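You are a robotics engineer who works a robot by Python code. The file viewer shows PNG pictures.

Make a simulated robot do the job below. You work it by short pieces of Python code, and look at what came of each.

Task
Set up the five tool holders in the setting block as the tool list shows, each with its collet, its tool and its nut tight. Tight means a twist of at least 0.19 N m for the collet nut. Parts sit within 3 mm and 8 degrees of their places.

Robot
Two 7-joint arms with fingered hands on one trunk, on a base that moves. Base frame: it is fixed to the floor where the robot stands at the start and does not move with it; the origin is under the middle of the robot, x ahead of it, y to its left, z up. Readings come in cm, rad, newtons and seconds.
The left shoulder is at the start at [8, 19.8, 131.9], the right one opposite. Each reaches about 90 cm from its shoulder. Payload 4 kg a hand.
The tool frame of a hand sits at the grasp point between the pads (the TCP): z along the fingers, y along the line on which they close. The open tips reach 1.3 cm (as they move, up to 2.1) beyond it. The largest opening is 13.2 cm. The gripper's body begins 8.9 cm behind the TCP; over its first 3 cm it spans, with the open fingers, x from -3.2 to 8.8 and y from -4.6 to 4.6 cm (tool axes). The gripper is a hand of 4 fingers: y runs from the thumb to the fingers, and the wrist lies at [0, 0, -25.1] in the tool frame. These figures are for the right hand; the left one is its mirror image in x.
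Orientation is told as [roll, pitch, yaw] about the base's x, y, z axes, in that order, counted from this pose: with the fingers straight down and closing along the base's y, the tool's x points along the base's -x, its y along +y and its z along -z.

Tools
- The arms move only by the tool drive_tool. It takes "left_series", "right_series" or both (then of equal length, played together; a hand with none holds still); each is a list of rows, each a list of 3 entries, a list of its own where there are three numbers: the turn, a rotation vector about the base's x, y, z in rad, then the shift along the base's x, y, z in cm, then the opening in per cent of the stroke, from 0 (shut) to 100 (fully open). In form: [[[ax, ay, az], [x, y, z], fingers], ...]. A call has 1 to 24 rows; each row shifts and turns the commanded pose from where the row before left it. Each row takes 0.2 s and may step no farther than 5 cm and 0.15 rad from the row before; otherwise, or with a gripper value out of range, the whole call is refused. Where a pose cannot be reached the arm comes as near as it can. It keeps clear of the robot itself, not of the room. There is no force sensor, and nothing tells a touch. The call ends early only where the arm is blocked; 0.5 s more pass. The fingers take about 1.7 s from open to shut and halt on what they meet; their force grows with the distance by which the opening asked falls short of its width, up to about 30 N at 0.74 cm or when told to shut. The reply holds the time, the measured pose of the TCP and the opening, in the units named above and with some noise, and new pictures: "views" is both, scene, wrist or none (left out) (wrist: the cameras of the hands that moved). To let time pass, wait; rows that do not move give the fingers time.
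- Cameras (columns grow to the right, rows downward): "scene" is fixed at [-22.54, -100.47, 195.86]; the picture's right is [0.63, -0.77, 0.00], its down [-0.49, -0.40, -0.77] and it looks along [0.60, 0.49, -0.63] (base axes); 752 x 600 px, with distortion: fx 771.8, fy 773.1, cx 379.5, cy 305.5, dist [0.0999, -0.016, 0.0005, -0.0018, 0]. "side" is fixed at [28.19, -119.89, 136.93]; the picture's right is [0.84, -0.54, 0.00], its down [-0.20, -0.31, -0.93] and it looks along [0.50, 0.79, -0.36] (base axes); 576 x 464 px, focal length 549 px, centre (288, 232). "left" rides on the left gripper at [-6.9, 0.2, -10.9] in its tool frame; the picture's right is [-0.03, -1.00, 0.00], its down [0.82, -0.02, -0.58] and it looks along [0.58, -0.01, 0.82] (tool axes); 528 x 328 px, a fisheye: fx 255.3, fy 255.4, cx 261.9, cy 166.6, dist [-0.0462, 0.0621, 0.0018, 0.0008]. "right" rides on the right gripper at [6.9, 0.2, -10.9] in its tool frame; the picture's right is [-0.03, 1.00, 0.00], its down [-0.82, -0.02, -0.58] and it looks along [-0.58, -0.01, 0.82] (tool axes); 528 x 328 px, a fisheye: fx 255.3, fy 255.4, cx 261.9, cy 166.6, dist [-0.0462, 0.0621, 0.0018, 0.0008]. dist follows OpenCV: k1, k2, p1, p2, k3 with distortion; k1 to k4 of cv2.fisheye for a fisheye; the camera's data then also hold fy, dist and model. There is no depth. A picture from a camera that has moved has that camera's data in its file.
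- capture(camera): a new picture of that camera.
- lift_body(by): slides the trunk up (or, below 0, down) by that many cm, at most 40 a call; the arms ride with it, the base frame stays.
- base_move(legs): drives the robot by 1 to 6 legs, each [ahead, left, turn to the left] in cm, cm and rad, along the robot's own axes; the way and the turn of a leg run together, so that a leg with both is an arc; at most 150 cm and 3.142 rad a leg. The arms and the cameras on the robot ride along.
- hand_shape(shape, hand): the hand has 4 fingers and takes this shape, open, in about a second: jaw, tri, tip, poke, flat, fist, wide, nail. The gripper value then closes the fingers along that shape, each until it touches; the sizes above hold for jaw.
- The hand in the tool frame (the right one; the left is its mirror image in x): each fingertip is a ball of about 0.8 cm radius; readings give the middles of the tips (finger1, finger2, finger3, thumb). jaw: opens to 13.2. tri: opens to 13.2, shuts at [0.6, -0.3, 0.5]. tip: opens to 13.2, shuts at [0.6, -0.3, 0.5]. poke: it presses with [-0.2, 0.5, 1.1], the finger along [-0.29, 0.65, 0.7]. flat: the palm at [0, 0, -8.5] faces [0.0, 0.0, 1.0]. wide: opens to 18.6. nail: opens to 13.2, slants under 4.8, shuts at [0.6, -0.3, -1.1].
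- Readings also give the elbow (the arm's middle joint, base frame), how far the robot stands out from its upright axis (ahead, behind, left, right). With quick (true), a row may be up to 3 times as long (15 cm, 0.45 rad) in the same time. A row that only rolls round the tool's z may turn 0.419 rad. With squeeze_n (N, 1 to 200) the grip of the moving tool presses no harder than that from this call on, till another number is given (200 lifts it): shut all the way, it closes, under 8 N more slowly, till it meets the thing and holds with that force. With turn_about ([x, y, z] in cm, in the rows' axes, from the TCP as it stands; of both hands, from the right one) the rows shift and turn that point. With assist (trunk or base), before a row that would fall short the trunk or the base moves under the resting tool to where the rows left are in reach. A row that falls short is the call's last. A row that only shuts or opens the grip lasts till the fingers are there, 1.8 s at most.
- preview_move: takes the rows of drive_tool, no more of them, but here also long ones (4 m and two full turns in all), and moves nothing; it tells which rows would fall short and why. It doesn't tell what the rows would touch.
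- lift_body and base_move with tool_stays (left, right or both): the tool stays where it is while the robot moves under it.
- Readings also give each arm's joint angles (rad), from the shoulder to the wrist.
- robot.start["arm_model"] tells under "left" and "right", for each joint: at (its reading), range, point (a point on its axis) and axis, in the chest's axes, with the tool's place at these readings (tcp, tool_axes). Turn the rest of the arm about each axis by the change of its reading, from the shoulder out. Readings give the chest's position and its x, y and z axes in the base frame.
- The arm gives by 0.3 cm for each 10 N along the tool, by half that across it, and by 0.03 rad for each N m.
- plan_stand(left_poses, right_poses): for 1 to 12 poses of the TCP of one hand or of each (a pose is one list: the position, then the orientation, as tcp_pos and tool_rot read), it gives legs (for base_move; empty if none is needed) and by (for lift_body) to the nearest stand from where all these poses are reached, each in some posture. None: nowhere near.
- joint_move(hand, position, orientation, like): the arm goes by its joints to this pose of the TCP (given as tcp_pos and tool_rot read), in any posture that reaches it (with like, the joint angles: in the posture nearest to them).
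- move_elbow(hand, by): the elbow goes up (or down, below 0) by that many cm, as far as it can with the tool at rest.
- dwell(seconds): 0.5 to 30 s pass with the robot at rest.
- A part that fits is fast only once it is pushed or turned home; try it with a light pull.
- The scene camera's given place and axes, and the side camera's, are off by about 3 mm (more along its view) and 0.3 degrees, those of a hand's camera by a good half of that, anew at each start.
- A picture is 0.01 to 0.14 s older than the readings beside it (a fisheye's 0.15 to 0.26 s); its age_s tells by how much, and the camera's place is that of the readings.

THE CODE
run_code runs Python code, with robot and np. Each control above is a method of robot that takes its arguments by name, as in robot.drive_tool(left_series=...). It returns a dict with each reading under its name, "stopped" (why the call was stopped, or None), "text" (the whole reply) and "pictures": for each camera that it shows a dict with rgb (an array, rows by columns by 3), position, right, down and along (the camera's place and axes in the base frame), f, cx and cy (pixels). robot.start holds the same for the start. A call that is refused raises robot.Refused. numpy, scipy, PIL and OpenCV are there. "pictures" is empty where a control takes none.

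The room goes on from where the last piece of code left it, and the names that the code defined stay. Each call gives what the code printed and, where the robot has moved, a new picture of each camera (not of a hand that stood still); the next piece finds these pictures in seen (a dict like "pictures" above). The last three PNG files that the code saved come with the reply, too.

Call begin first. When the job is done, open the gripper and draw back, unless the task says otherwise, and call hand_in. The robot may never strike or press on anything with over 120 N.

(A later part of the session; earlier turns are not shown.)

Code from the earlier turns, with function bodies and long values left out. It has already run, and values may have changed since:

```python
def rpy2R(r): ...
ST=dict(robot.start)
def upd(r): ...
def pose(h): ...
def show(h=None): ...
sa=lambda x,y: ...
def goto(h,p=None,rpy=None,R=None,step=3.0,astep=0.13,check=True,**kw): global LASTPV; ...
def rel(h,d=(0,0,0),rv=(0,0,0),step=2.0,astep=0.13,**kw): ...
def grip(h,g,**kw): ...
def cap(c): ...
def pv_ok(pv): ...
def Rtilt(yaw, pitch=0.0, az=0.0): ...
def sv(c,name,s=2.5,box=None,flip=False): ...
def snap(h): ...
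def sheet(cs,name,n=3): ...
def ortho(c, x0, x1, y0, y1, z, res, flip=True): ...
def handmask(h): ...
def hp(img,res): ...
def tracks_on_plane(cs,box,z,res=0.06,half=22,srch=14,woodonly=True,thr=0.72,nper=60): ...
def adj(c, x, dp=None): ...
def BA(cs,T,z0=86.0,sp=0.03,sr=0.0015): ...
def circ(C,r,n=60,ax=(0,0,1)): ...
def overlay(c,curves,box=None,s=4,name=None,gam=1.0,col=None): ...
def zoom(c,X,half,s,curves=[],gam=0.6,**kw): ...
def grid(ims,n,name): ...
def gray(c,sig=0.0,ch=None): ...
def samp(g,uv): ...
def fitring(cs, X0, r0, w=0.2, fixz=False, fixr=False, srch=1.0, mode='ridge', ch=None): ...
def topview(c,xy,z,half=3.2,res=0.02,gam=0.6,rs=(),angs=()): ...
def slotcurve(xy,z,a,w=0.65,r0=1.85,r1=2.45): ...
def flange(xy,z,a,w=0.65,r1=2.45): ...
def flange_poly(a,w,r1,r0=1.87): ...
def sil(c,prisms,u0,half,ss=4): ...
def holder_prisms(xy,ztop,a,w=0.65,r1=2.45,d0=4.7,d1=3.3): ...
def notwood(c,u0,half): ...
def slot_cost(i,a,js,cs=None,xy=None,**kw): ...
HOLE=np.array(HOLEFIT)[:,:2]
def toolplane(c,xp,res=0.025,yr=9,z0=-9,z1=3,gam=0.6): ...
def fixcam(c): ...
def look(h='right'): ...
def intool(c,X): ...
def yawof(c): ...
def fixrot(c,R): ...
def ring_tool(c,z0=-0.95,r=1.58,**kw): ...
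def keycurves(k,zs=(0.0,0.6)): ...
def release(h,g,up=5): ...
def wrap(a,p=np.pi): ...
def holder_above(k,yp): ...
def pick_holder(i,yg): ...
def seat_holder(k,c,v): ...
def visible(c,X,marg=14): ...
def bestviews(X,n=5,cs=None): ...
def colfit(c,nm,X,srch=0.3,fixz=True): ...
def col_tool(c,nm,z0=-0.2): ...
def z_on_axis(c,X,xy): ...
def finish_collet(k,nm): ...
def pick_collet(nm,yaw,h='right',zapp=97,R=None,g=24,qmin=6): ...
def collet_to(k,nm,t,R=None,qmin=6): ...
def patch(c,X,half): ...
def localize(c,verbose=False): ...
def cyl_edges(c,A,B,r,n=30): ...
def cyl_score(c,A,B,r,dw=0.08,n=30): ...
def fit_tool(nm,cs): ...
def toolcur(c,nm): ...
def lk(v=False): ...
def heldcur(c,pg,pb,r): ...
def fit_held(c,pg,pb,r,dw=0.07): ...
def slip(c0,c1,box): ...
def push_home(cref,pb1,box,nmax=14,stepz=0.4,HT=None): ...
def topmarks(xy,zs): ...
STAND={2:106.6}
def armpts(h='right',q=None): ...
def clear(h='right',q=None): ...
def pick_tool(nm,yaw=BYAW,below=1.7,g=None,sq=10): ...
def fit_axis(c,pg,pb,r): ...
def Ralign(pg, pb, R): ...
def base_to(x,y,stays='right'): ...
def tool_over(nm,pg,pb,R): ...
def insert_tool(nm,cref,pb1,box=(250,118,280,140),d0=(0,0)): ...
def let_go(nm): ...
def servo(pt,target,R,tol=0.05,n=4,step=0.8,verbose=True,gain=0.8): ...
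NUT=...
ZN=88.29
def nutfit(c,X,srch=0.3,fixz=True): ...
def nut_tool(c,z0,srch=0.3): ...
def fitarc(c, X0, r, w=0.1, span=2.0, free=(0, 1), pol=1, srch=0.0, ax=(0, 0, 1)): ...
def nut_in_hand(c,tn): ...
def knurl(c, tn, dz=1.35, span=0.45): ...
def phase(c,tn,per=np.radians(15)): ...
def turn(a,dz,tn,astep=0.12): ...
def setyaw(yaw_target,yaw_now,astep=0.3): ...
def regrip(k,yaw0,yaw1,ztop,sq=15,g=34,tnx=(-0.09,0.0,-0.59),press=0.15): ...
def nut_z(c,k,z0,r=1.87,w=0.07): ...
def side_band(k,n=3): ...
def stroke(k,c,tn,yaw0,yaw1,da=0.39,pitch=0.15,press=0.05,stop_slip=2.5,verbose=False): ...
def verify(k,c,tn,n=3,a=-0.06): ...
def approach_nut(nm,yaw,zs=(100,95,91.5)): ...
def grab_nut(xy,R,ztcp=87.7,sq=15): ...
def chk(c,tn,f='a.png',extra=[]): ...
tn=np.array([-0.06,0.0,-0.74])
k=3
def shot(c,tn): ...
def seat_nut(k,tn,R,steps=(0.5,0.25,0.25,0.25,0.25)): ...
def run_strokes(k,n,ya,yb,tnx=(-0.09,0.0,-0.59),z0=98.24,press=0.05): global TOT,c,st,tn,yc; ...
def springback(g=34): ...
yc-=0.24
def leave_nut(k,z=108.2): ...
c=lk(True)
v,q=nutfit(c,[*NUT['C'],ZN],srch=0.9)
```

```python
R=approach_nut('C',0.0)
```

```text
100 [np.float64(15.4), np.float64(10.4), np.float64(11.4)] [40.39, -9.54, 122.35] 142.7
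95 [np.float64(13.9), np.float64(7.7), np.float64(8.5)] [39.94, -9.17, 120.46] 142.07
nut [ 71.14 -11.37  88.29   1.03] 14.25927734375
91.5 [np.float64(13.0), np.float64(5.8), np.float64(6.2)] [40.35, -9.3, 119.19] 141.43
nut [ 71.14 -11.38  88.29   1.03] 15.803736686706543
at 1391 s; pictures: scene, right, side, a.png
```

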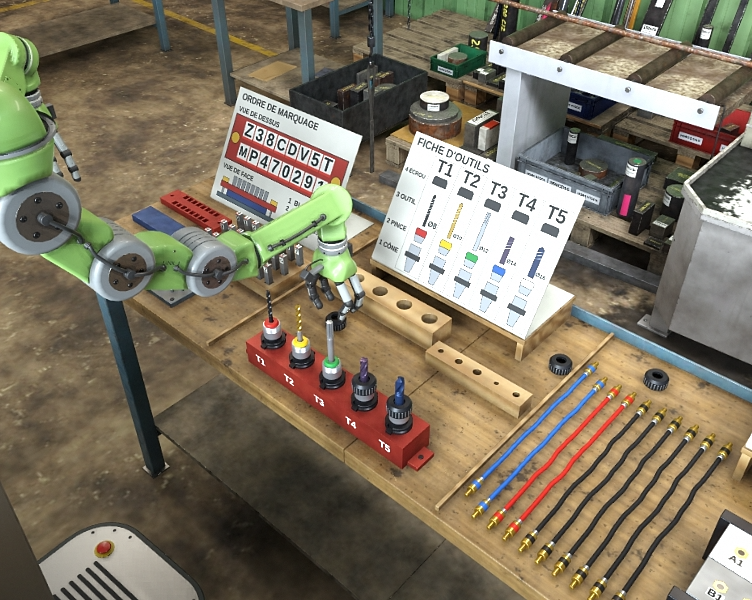

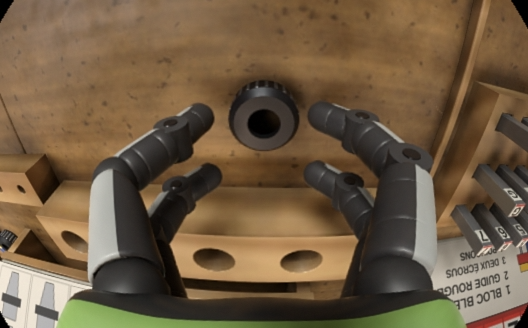

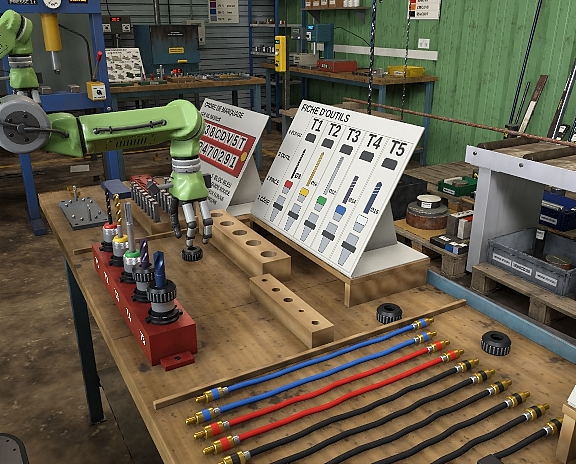

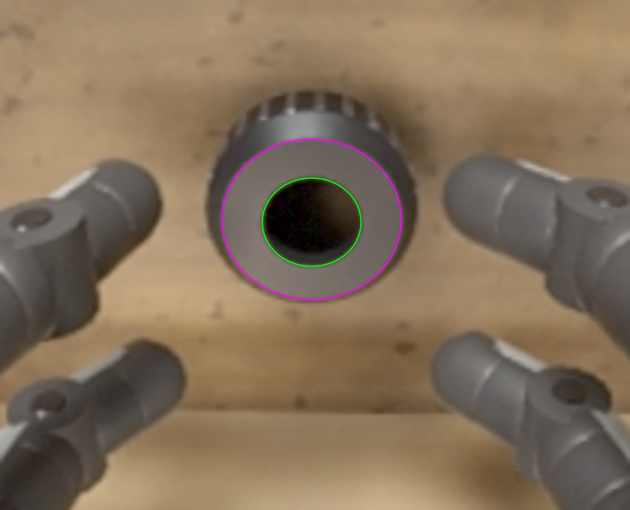

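```python
upd(robot.move_elbow(hand='right',by=2));print(ST['right_elbow'],clear())
tn=grab_nut(NUT['C'],R);print(tn)
p=pose('right')[0];rel('right',[0,0,107.6-p[2]],step=2)
c=lk();chk(c,tn);show('right')
```

```text
[40.3, -9.34, 120.38] [np.float64(13.9), np.float64(6.7), np.float64(7.0)]
 servo e [-0.01  0.07 -3.71] rv [ 6.91 -0.04 -0.55] n 44
 servo e [-0.05 -0.    0.08] rv [ 7.42 -0.31 -1.22] n 35
[np.float64(13.1), np.float64(5.1), np.float64(4.9)] [40.92, -9.09, 119.67]
down [ 71.13 -11.38  88.29   1.03] 16.072904586791992 [ 0.06  0.   -0.67]
shut [ 71.12 -11.33  88.29   1.03] 16.54207420349121 [ 0.06  0.07 -0.72] 2.87 [[1.85, 2.3, 0.43], [-1.89, 2.12, 0.39], [-1.79, -2.03, 0.38], [1.87, -2.03, 0.52]]
[ 0.06  0.07 -0.72]
right [71.23, -11.28, 107.64] [-0.006, -0.001, 0.0] w 2.83 q [0.068, 0.524, 0.696, 0.75, 2.087, 2.58, 0.454] elb [41.35, -9.24, 124.05]
t 1401.2 base [7.91, 12.01, -0.001] chest [8.28, 12.16, 141.34] trunk [-82.1, 1.9]
at 1401 s; pictures: scene, right, side, b.png, a.png
```

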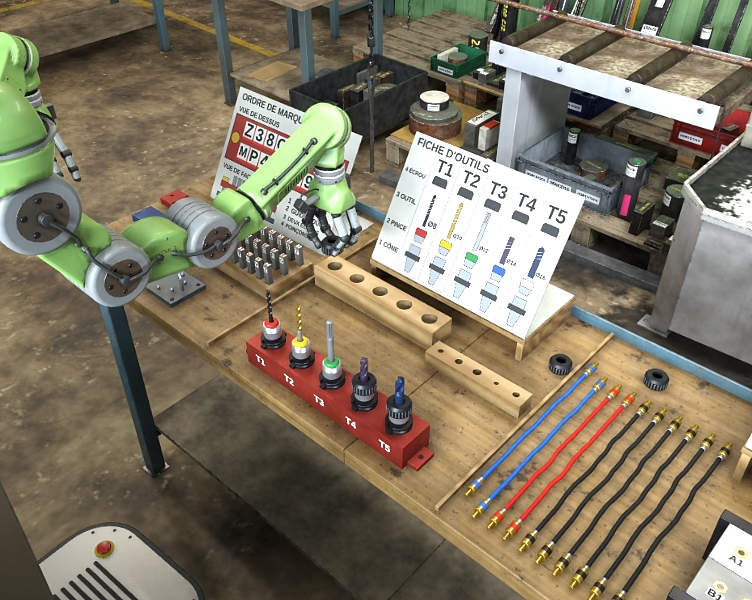

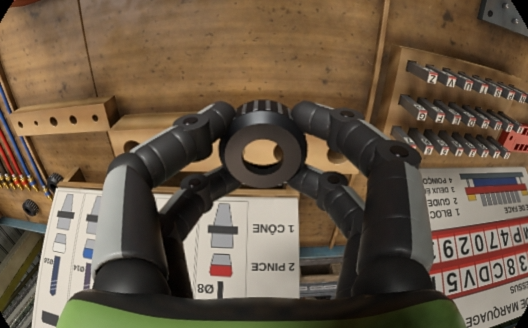

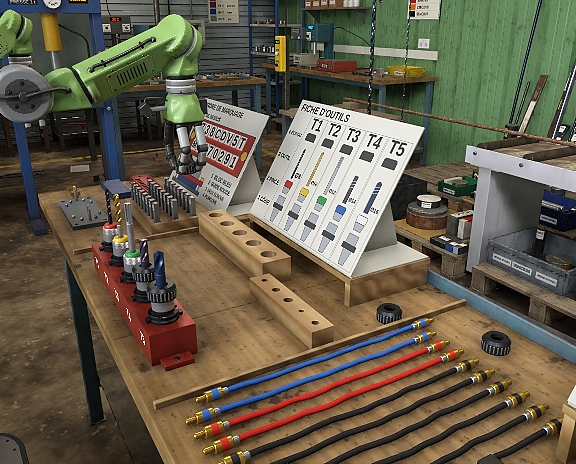

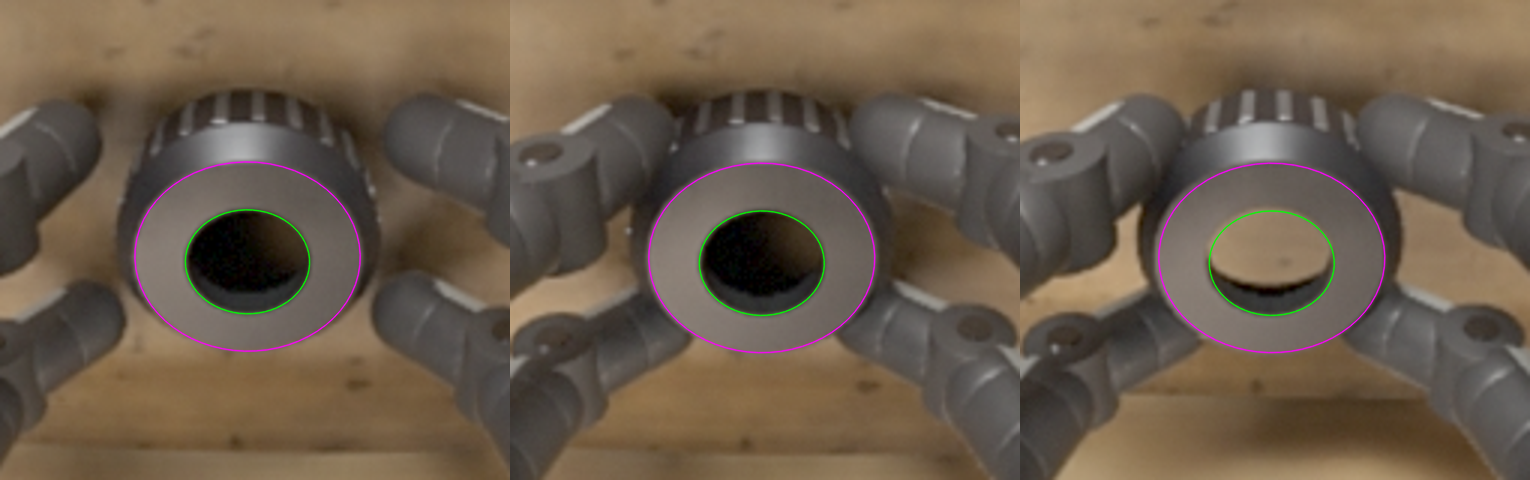

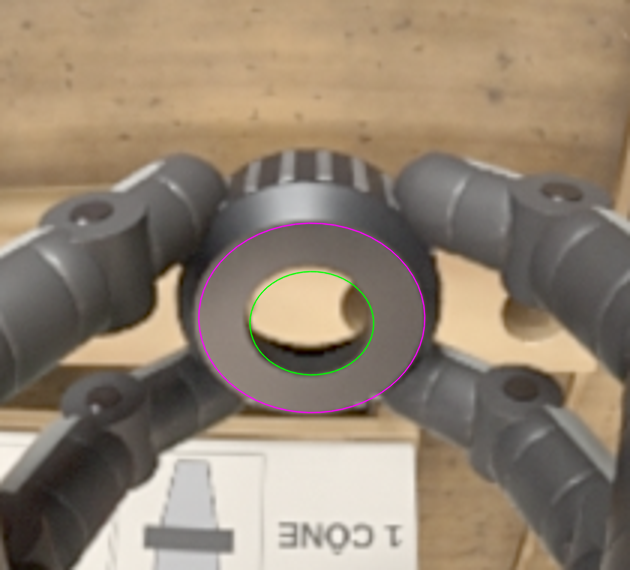

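```python
k=0;tn=np.array([0.06,0.03,-0.72]);R=rpy2R([0,0,0.8])
RAD={0:0.4,1:0.5,2:0.6,3:0.7,4:0.8}
def shot(c,tn):
    X=c['tcp']+c['Rt']@tn
    return overlay(c,[circ(X,1.02),circ(np.r_[HOLE[k],STAND[k]-0.15],RAD[k]),circ(np.r_[HOLE[k],97.05],1.55)],(170,40,360,300),2.0,gam=0.6)
goto('right',[62,HOLE[k][1],107.6],R=R,step=2)
goto('right',[*HOLE[k],107.6],R=R,step=1.5);ims=[]
for z in (107.6,106,104.3):
    c=servo(tn,np.r_[HOLE[k],z],R,step=0.6,tol=0.08);ims.append(shot(c,tn));print(clear(),ST['right_grip_width'])
grid(ims,4,'a.png')
```

```text
servo e [ 0.11 -0.01 -0.99] rv [ 0.55 -3.38  1.  ] n 35
 servo e [-0.04  0.01  0.07] rv [ 0.5  -3.36  1.68] n 39
[np.float64(26.8), np.float64(20.1), np.float64(19.5)] 2.76
 servo e [-0.03  0.01 -1.53] rv [ 0.47 -3.58  1.56] n 39
 servo e [ 0.06 -0.05 -0.04] rv [ 0.85 -4.36  1.55] n 45
[np.float64(26.4), np.float64(19.4), np.float64(18.3)] 2.76
 servo e [ 0.05 -0.06 -1.75] rv [ 0.78 -4.3   1.86] n 47
 servo e [-0.08 -0.01  0.08] rv [ 2.35 -3.59  2.72] n 57
[np.float64(25.9), np.float64(18.5), np.float64(16.8)] 2.76
at 1411 s; pictures: scene, right, side, a.png
```

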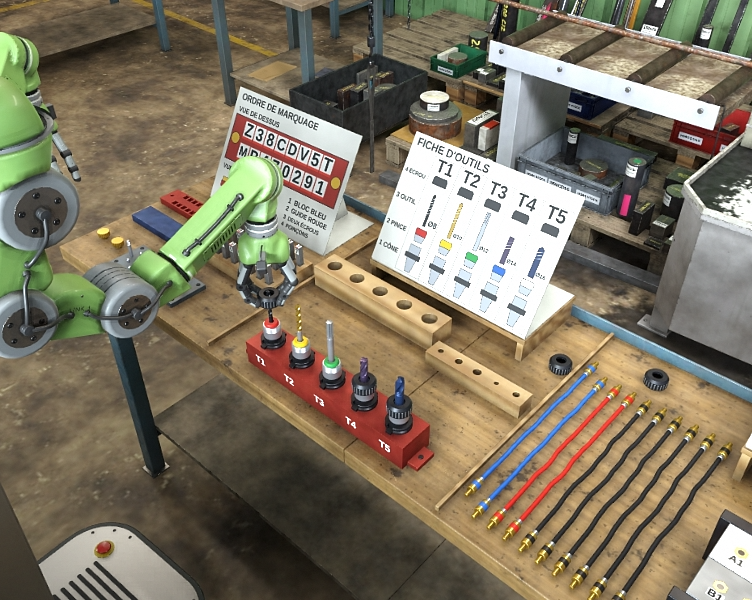

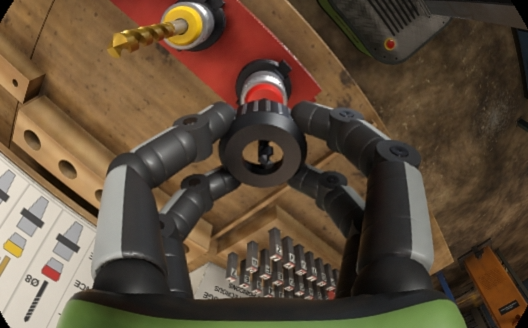

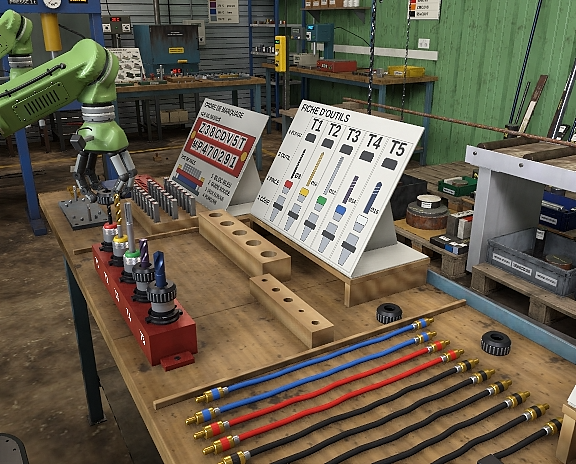

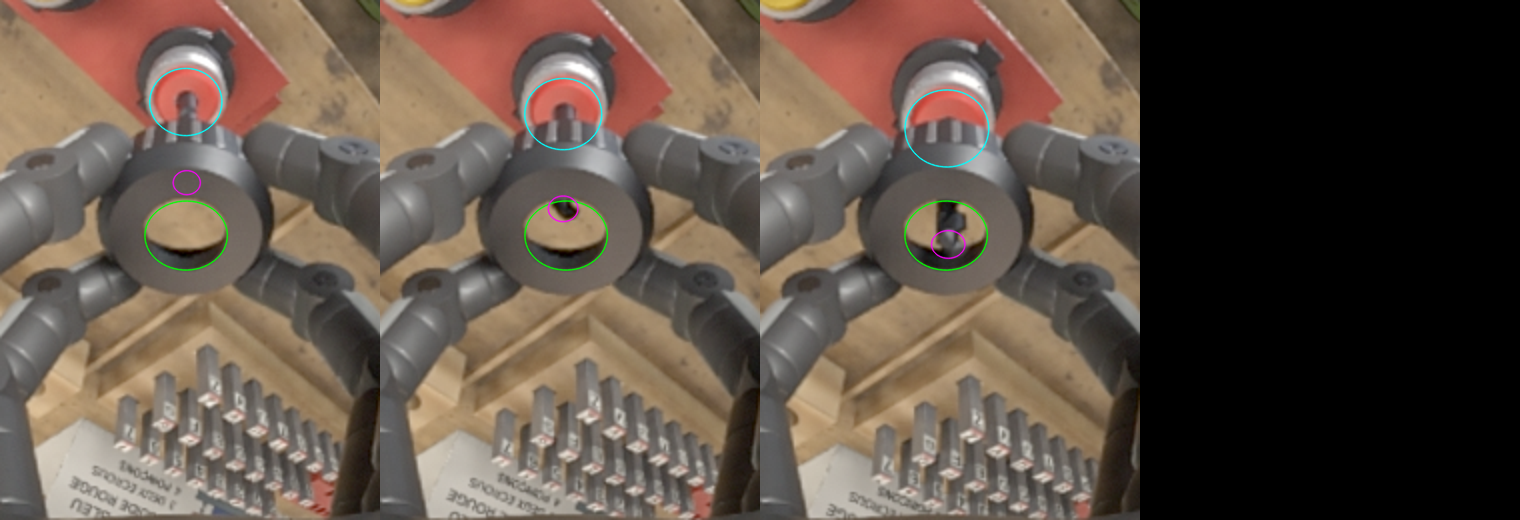

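```python
for z in (101.5,99.5):
    c=servo(tn,np.r_[HOLE[k],z],R,step=0.6)
c=seat_nut(k,tn,R)
```

```text
servo e [-0.06 -0.   -2.74] rv [ 1.92 -4.    2.36] n 56
 servo e [ 0.03  0.01 -0.01] rv [ 1.18 -3.99  2.  ] n 56
 servo e [ 0.02 -0.   -2.  ] rv [ 1.89 -4.26  2.56] n 55
 servo e [-0.04  0.03  0.05] rv [ 1.68 -3.9   1.71] n 40
cmd 98.95 [54.42 -9.68 98.98] nutz 98.96 2.78 [0.34, 0.39, 0.37, 0.52] [ 1.06 -3.87  1.74]
cmd 98.70 [54.41 -9.62 98.73] nutz 98.75 2.78 [0.34, 0.39, 0.37, 0.52] [ 0.62 -3.78  1.19]
cmd 98.45 [54.36 -9.6  98.36] nutz 98.38 2.78 [0.34, 0.39, 0.37, 0.52] [ 0.9  -4.06  1.08]
cmd 98.20 [54.4  -9.61 98.33] nutz 98.37 2.79 [0.34, 0.39, 0.37, 0.52] [ 2.12 -2.48  0.93]
cmd 97.95 [54.4  -9.59 98.3 ] nutz 98.36 2.79 [0.34, 0.39, 0.37, 0.52] [ 3.45 -0.48  1.37]
at 1423 s; pictures: scene, right, side, a.png
```

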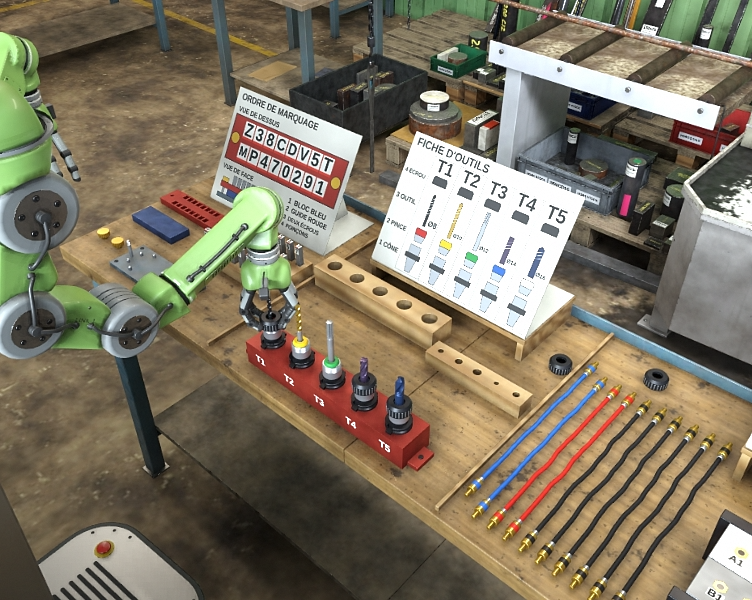

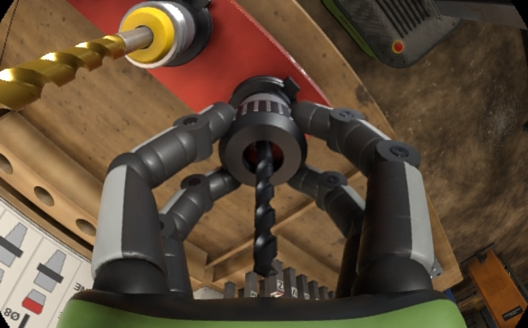

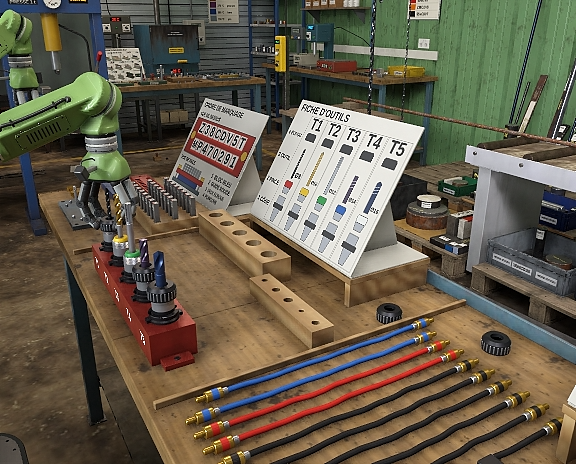

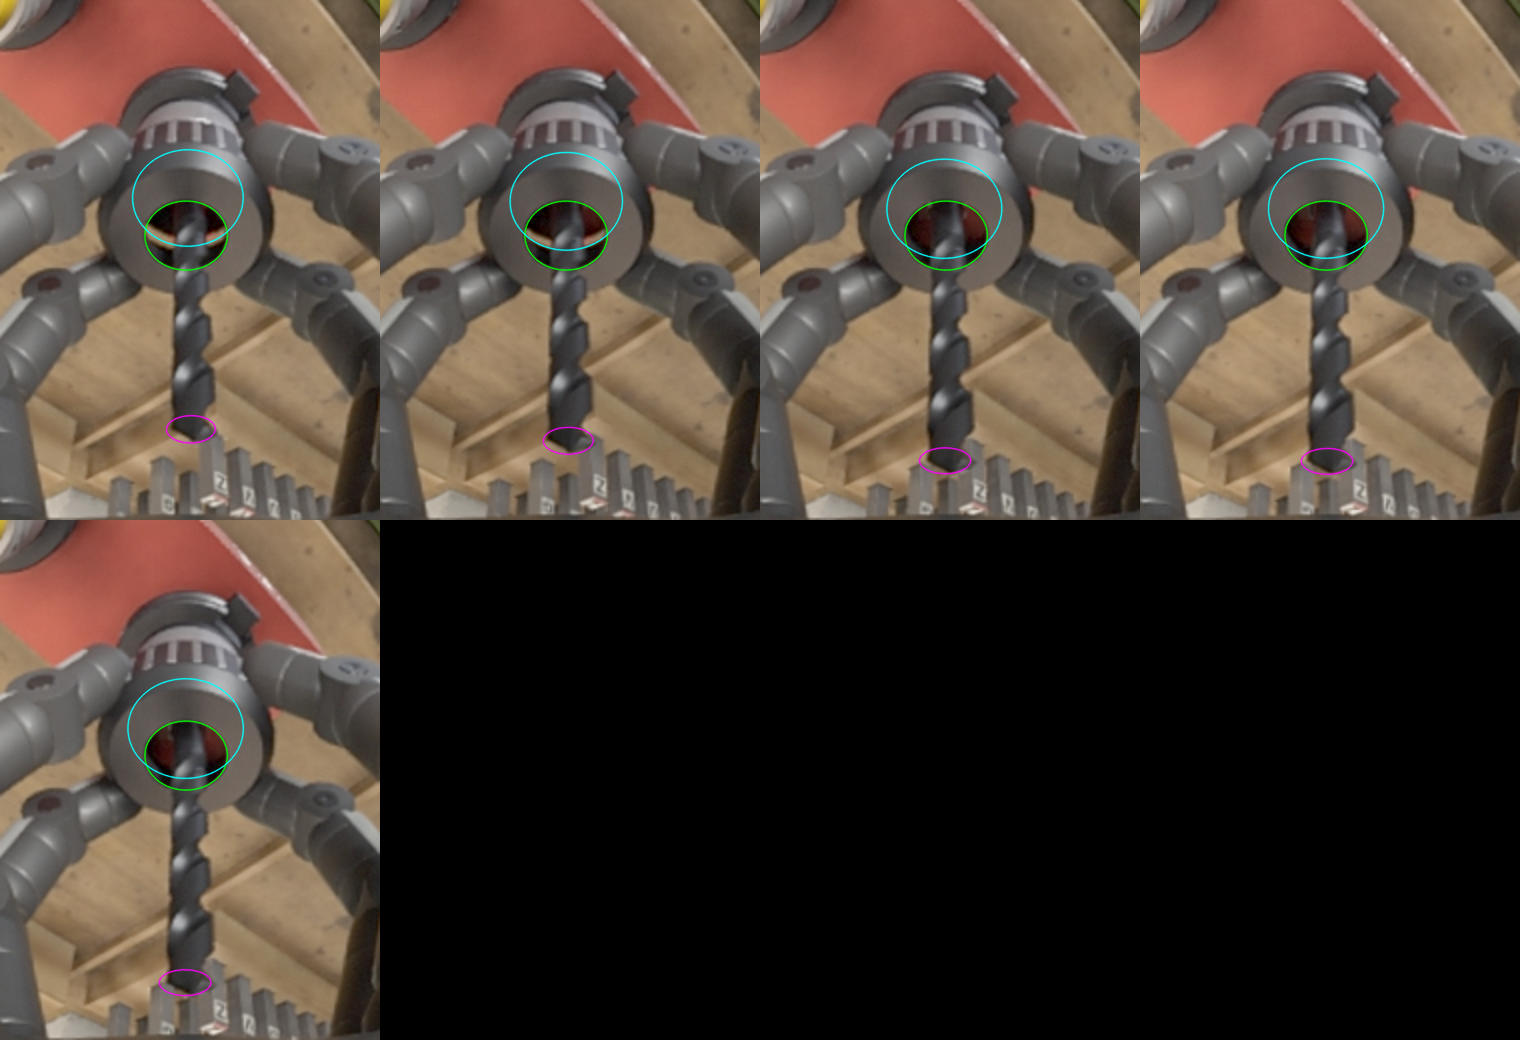

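```python
rel('right',[0,0,0.15]);c=lk()
c,yc,st=stroke(k,c,tn,0.8,-2.3,press=0);TOT=0.8-yc;print(np.degrees(TOT),ST['right_joint angles'])
run_strokes(k,1,0.9,-2.3,z0=98.3)
run_strokes(k,1,0.9,-2.3,tnx=(-0.05,0,0.1),z0=98.3)
```

```text
yaw end -2.30 z [98.29 98.28] lag [7, 7, 4, 4, 8, 6, 6, 0] dph [-0.3, -0.4, -0.4, -0.3, -0.0, -0.2, -0.1, 0.3] nutz 98.30 
177.61691649055518 [0.056, -0.056, 0.49, 1.595, 1.943, 2.759, 2.616]
regrip [54.46 -9.61 98.12] 2.71 [[1.85, 1.95, 0.41], [-1.83, 2.18, 0.36], [-1.79, -2.12, 0.53], [1.92, -1.76, 0.32]] q7 -0.312 [np.float64(25.6), np.float64(17.0), np.float64(12.1)] [24.22, -8.06, 116.38]
yaw end -2.30 z [98.09 98.09] lag [-1, -3, -1, -2, 6, 3, 6, 4, 5] dph [-0.6, -0.6, -0.4, -0.5, 0.0, -0.3, -0.1, -0.1, 0.4] nutz 98.23 
total deg 361 expected z 98.15
regrip [54.43 -9.58 98.34] 2.49 [[1.78, 1.96, 0.49], [-1.75, 1.96, 0.51], [-1.75, -2.03, 0.41], [1.88, -1.72, 0.34]] q7 -0.394 [np.float64(25.0), np.float64(16.6), np.float64(12.6)] [24.39, -8.03, 115.66]
yaw end -2.30 z [98.35 98.33] lag [3, 1, 3, 4, -1, 0, 1, 2, 2] dph [-0.5, -0.3, -0.2, -0.1, -0.2, -0.1, -0.5, -0.0, 0.5] nutz 98.09 
total deg 544 expected z 98.07
at 1488 s; pictures: scene, right, side, d.png
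```

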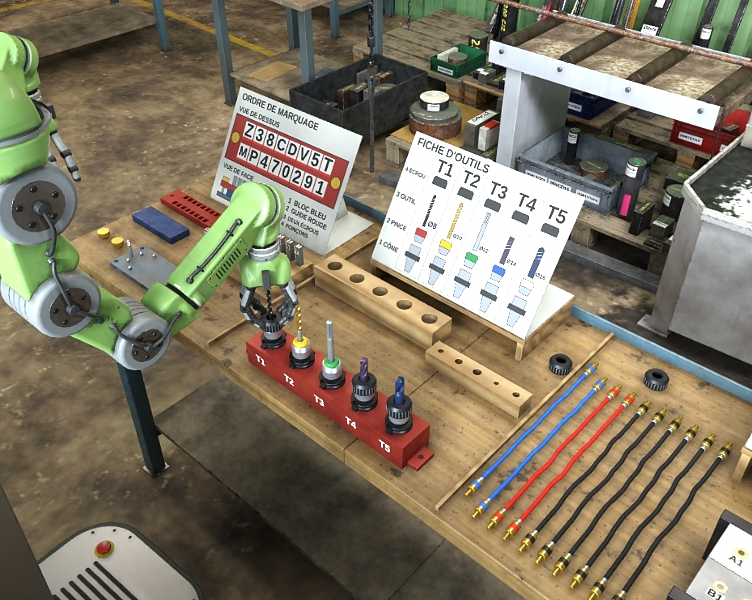

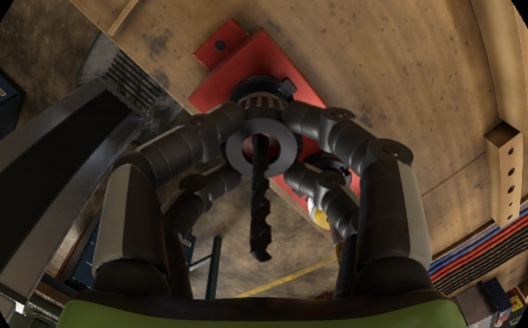

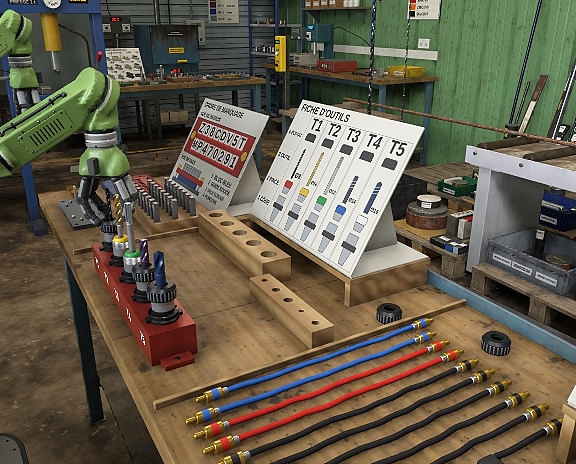

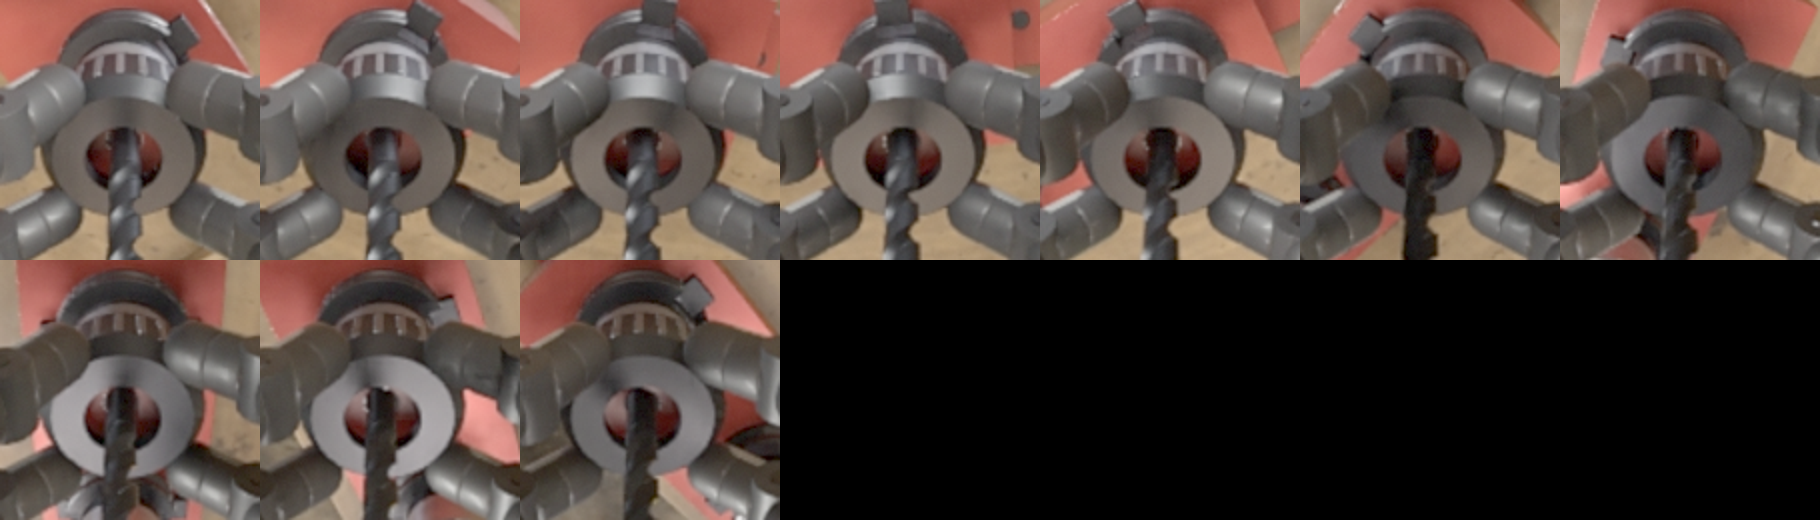

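```python
run_strokes(k,3,0.9,-2.3,tnx=(-0.05,0,0.2),z0=98.3,press=0.0)
```

```text
regrip [54.44 -9.58 98.2 ] 2.42 [[1.72, 1.85, 0.43], [-1.73, 1.89, 0.53], [-1.75, -1.95, 0.42], [1.88, -1.55, 0.46]] q7 -0.36 [np.float64(25.3), np.float64(16.9), np.float64(12.7)] [24.55, -8.06, 116.25]
yaw end -2.30 z [98.22 98.2 ] lag [5, 4, 2, 4, 2, 4, 4, 8, 5] dph [0.2, -0.2, -0.5, -0.2, -0.3, 0.1, -0.2, 0.1, -0.1] nutz 98.36 
total deg 728 expected z 98.00
regrip [54.48 -9.61 98.16] 2.47 [[1.84, 1.89, 0.37], [-1.85, 1.98, 0.52], [-1.85, -1.85, 0.51], [1.87, -1.67, 0.46]] q7 -0.351 [np.float64(25.2), np.float64(16.8), np.float64(12.7)] [24.44, -8.14, 116.29]
yaw end -2.30 z [98.18 98.17] lag [-1, 2, 2, -1, 4, -1, 0, 0, -1] dph [-1.5, -0.3, -0.4, -0.2, -0.1, -0.4, -0.2, 0.1, 0.0] nutz 98.31 
total deg 911 expected z 97.92
regrip [54.5  -9.55 98.07] 2.5 [[1.82, 2.05, 0.44], [-1.89, 1.85, 0.45], [-1.77, -1.94, 0.49], [1.93, -1.83, 0.58]] q7 -0.361 [np.float64(25.2), np.float64(16.8), np.float64(12.6)] [24.54, -8.11, 115.98]
yaw end -2.30 z [98.07 98.12] lag [-5, -1, -5, -2, -3, 0, 0, -5, 1] dph [-0.0, -0.4, -0.7, -0.6, -0.6, -0.2, -0.2, 0.1, 0.0] nutz 97.84 
total deg 1094 expected z 97.84
at 1556 s; pictures: scene, side, d.png
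```

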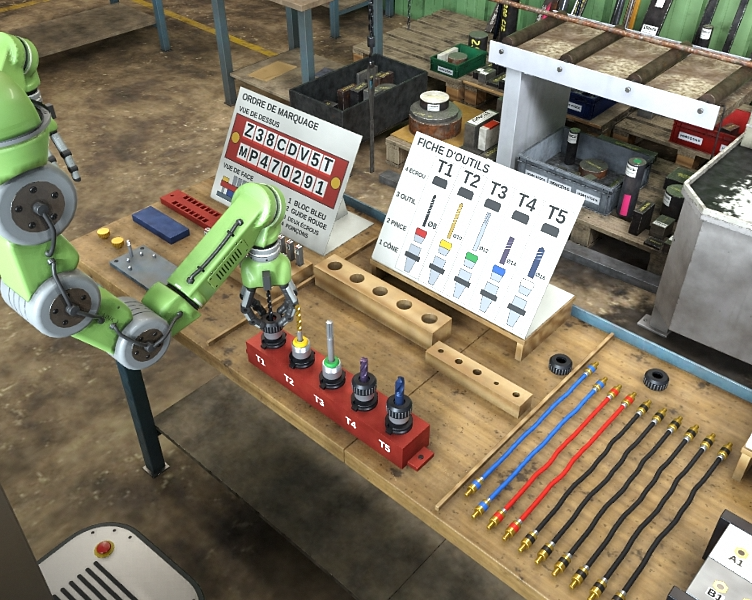

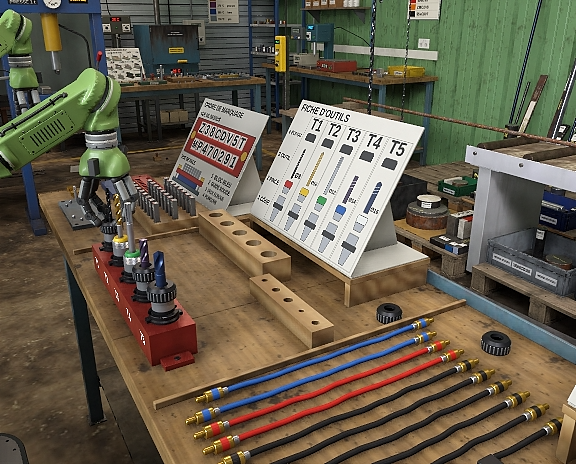

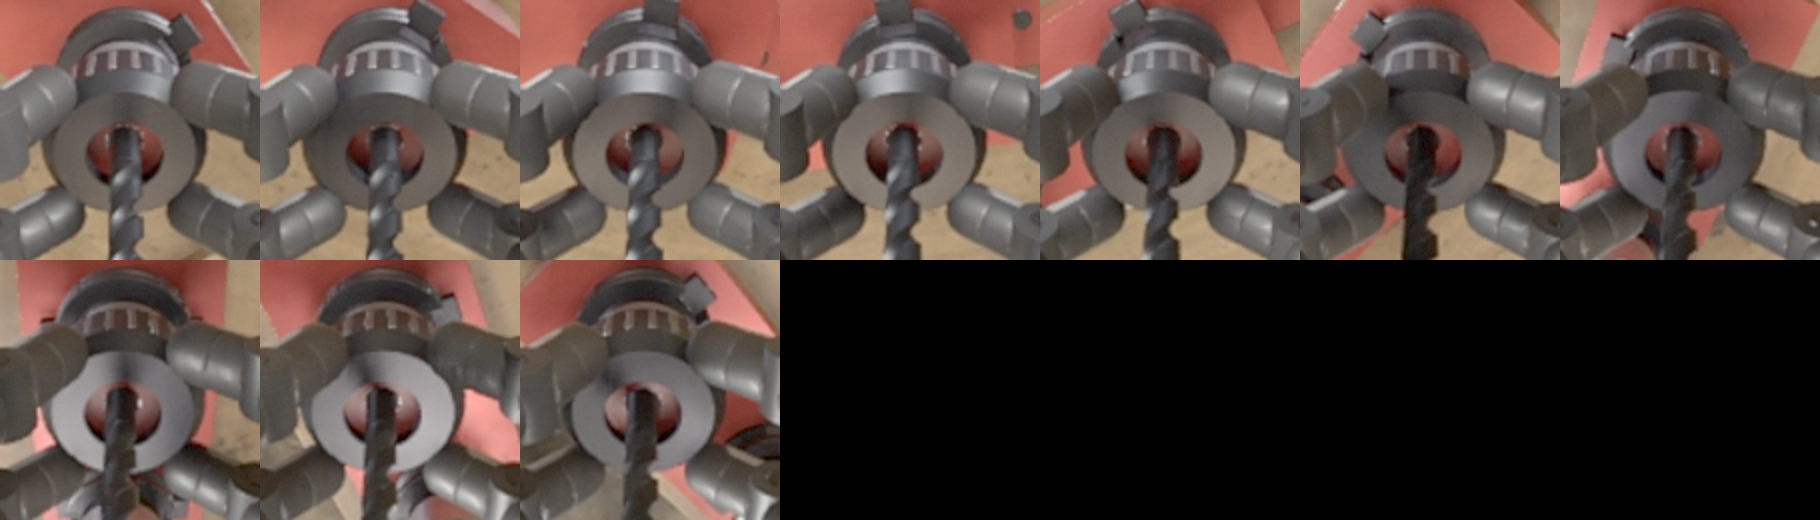

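```python
if not st: run_strokes(k,3,0.9,-2.3,tnx=(-0.05,0,0.2),z0=98.3,press=0.0)
```

```text
regrip [54.43 -9.59 97.99] 2.49 [[1.78, 1.92, 0.47], [-1.75, 1.9, 0.33], [-1.8, -2.01, 0.49], [1.91, -1.62, 0.37]] q7 -0.356 [np.float64(25.1), np.float64(16.7), np.float64(12.5)] [24.28, -8.21, 116.19]
yaw end -2.30 z [97.97 97.96] lag [4, 1, 1, 2, 5, 2, 1, 3, -4] dph [-0.6, -0.3, 0.1, -0.1, -0.1, -0.2, -0.2, 0.2, 0.5] nutz 97.88 
total deg 1278 expected z 97.77
regrip [54.43 -9.44 97.99] 2.33 [[1.74, 1.94, 0.53], [-1.82, 1.66, 0.51], [-1.81, -2.07, 0.51], [1.91, -1.77, 0.42]] q7 -0.368 [np.float64(25.0), np.float64(16.5), np.float64(12.4)] [24.65, -8.21, 116.29]
yaw end -2.30 z [98.01 97.94] lag [2, -2, -3, 1, -3, -3, 4, -4, 9] dph [0.4, -0.4, -0.3, 0.1, -0.3, -0.4, -0.5, 0.6, -1.0] nutz 97.74 
total deg 1461 expected z 97.69
regrip [54.46 -9.62 97.8 ] 2.39 [[1.81, 1.99, 0.43], [-1.84, 1.98, 0.45], [-1.86, -1.92, 0.54], [1.91, -1.56, 0.39]] q7 -0.367 [np.float64(25.0), np.float64(16.6), np.float64(12.3)] [24.74, -8.06, 115.86]
yaw end 0.54 z [97.83 97.83] lag [18] dph [-6.6] nutz 97.97 STALL
total deg 1481 expected z 97.68
at 1615 s; pictures: scene, right, side, d.png
```

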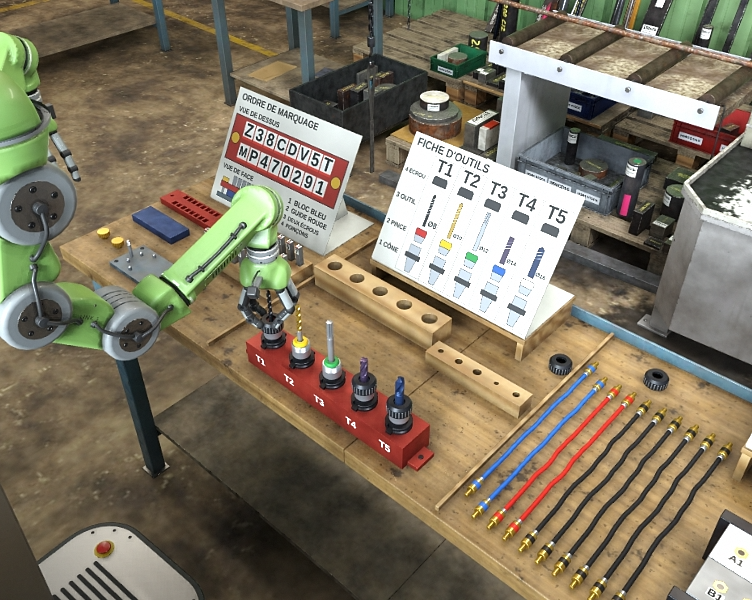

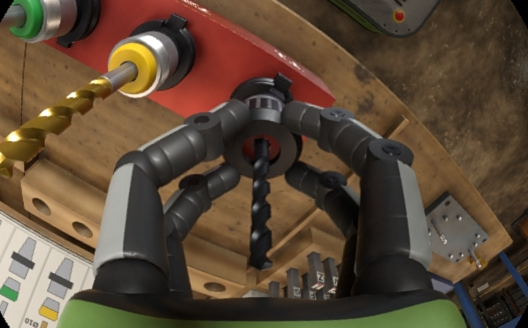

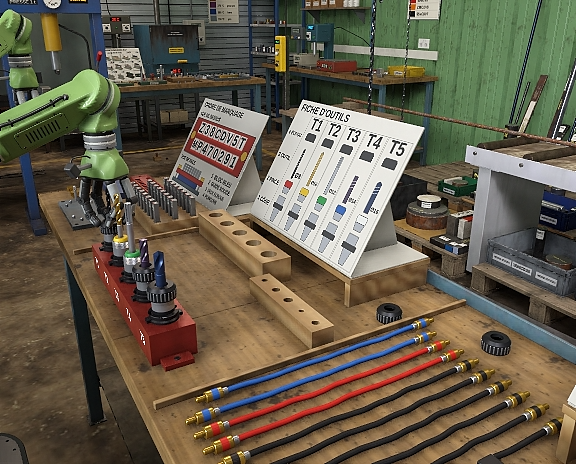

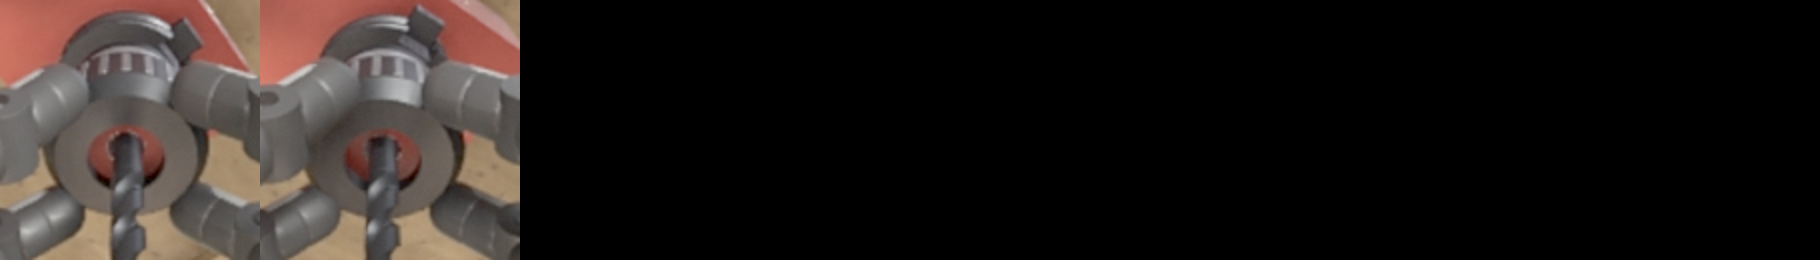

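```python
c=verify(k,c,tn,n=3);yc-=0.18;print(c['tcp'])
springback()
c,tn=regrip(k,yc,0.6,97.7);yc=0.6
c=verify(k,c,tn,n=5);yc-=0.3
springback()
```

```text
hand turned -2.8 deg, ribs shifted in hand -2.9 deg 2.33 [[1.8, 1.78, 0.43], [-1.86, 1.92, 0.37], [-1.75, -1.98, 0.49], [2.16, -1.29, 0.32]]
hand turned -2.3 deg, ribs shifted in hand -2.6 deg 2.33 [[1.73, 1.89, 0.49], [-1.86, 1.92, 0.37], [-1.75, -1.98, 0.49], [2.16, -1.29, 0.32]]
hand turned -5.1 deg, ribs shifted in hand -3.5 deg 2.34 [[1.8, 1.77, 0.47], [-1.82, 1.96, 0.56], [-1.75, -1.98, 0.49], [1.98, -1.4, 0.3]]
[54.31 -9.6  98.05]
spring-back -18.9 mrad -> 0.63 N m reading 0.384 0.365
regrip [54.46 -9.57 97.7 ] 2.82 [[1.83, 2.04, 0.48], [-1.78, 2.09, 0.44], [-1.86, -2.14, 0.49], [1.88, -2.02, 0.4]] q7 -0.093 [np.float64(24.4), np.float64(15.8), np.float64(11.4)] [24.4, -8.08, 114.36]
hand turned -3.0 deg, ribs shifted in hand -2.6 deg 2.84 [[1.81, 2.01, 0.4], [-1.78, 2.09, 0.44], [-1.78, -2.03, 0.44], [2.0, -1.93, 0.45]]
hand turned -2.8 deg, ribs shifted in hand -3.1 deg 2.86 [[1.81, 2.01, 0.4], [-1.77, 2.07, 0.42], [-1.78, -2.03, 0.44], [2.0, -1.93, 0.45]]
hand turned -2.7 deg, ribs shifted in hand -2.5 deg 2.86 [[1.81, 2.01, 0.4], [-1.77, 2.07, 0.42], [-1.78, -2.03, 0.44], [2.0, -1.93, 0.45]]
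hand turned -4.2 deg, ribs shifted in hand -3.4 deg 2.82 [[1.8, 1.97, 0.39], [-1.79, 2.19, 0.55], [-1.79, -2.13, 0.51], [2.0, -1.93, 0.45]]
hand turned -3.3 deg, ribs shifted in hand -4.2 deg 2.73 [[1.76, 1.81, 0.37], [-1.74, 2.34, 0.54], [-1.79, -2.13, 0.51], [1.86, -1.85, 0.42]]
spring-back -18.7 mrad -> 0.62 N m reading 0.316 0.3
at 1636 s; pictures: scene, right, side
```

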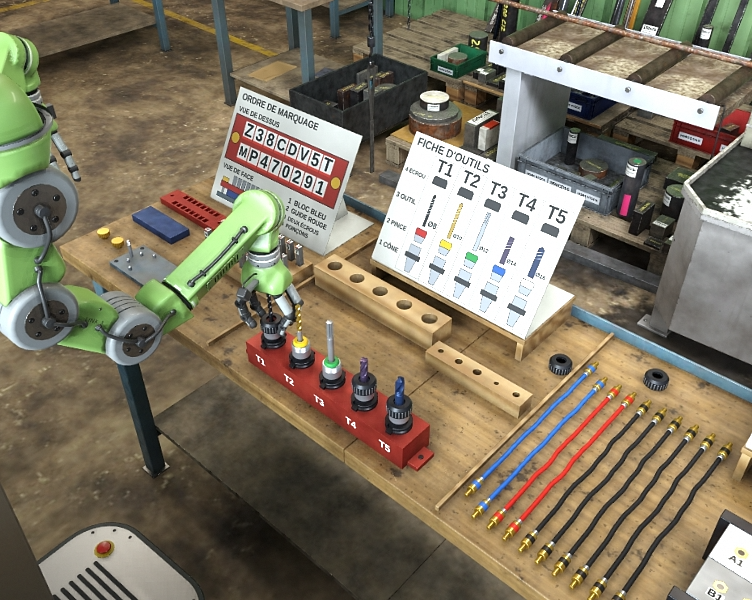

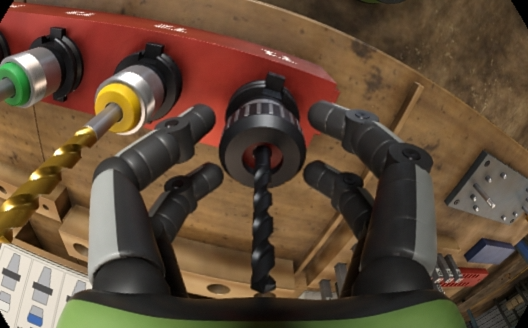

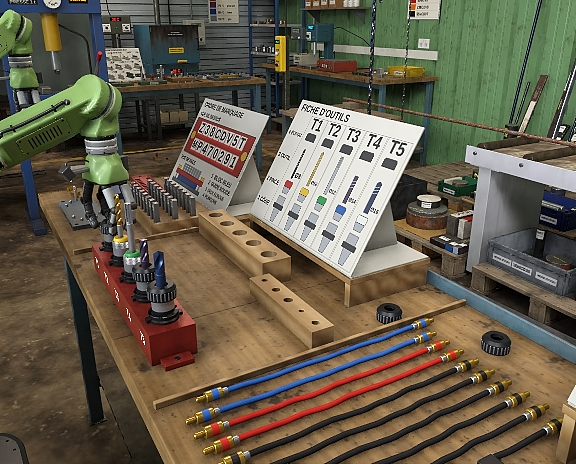

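```python
leave_nut(0)
goto('right',[65,-9.6,109],rpy=[0,0,0],step=2)
print({k_:v for k_,v in ST.items() if 'out' in k_ or 'stand' in k_ or 'reach' in k_});print(list(ST.keys()))
base_to(8,-38,stays=None)
show()
```

```text
up [ 54.32  -9.64 108.05] [8.23, 12.21, 143.4]
{'stands out': [62.5, 27.5, 51.3, 28.6], "left joints allow a turn about the tool's z of": [2.967, -3.316], "right joints allow a turn about the tool's z of": [2.618, -3.665], 'right hand out of reach, approached as far as the arm can': 'row 1'}
['stopped', 'text', 'time_s', 'left_tcp_pos', 'left_tool_rot', 'left_grip_width', 'left_shape', 'left_fingertips', 'left_joint angles', 'left_elbow', 'right_tcp_pos', 'right_tool_rot', 'right_grip_width', 'right_shape', 'right_fingertips', 'right_joint angles', 'right_elbow', 'trunk travel left (down, up)', 'robot x, y, heading', 'stands out', 'chest position', 'chest axes', 'pictures', 'arm_model', "left joints allow a turn about the tool's z of", "right joints allow a turn about the tool's z of", 'cut short', 'right hand out of reach, approached as far as the arm can']
base [8.17, -37.82, 0.0] chest [8.59, -37.69, 143.28] [np.float64(24.5), np.float64(21.9), np.float64(22.9)]
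left [51.03, 5.3, 109.38] [0.006, 0.003, 3.141] w 13.19 q [0.59, -0.241, 1.41, 0.885, 1.897, 2.812, -0.271] elb [26.99, -11.17, 123.83]
right [65.2, -59.54, 109.11] [-0.008, -0.008, 0.003] w 4.64 q [0.042, 0.12, 1.145, 0.73, 2.054, 2.623, 0.443] elb [35.47, -58.46, 125.03]
t 1645.9 base [8.17, -37.82, 0.0] chest [8.59, -37.69, 143.28] trunk [-84.2, -0.2]
at 1646 s; pictures: scene, right, left, side
```

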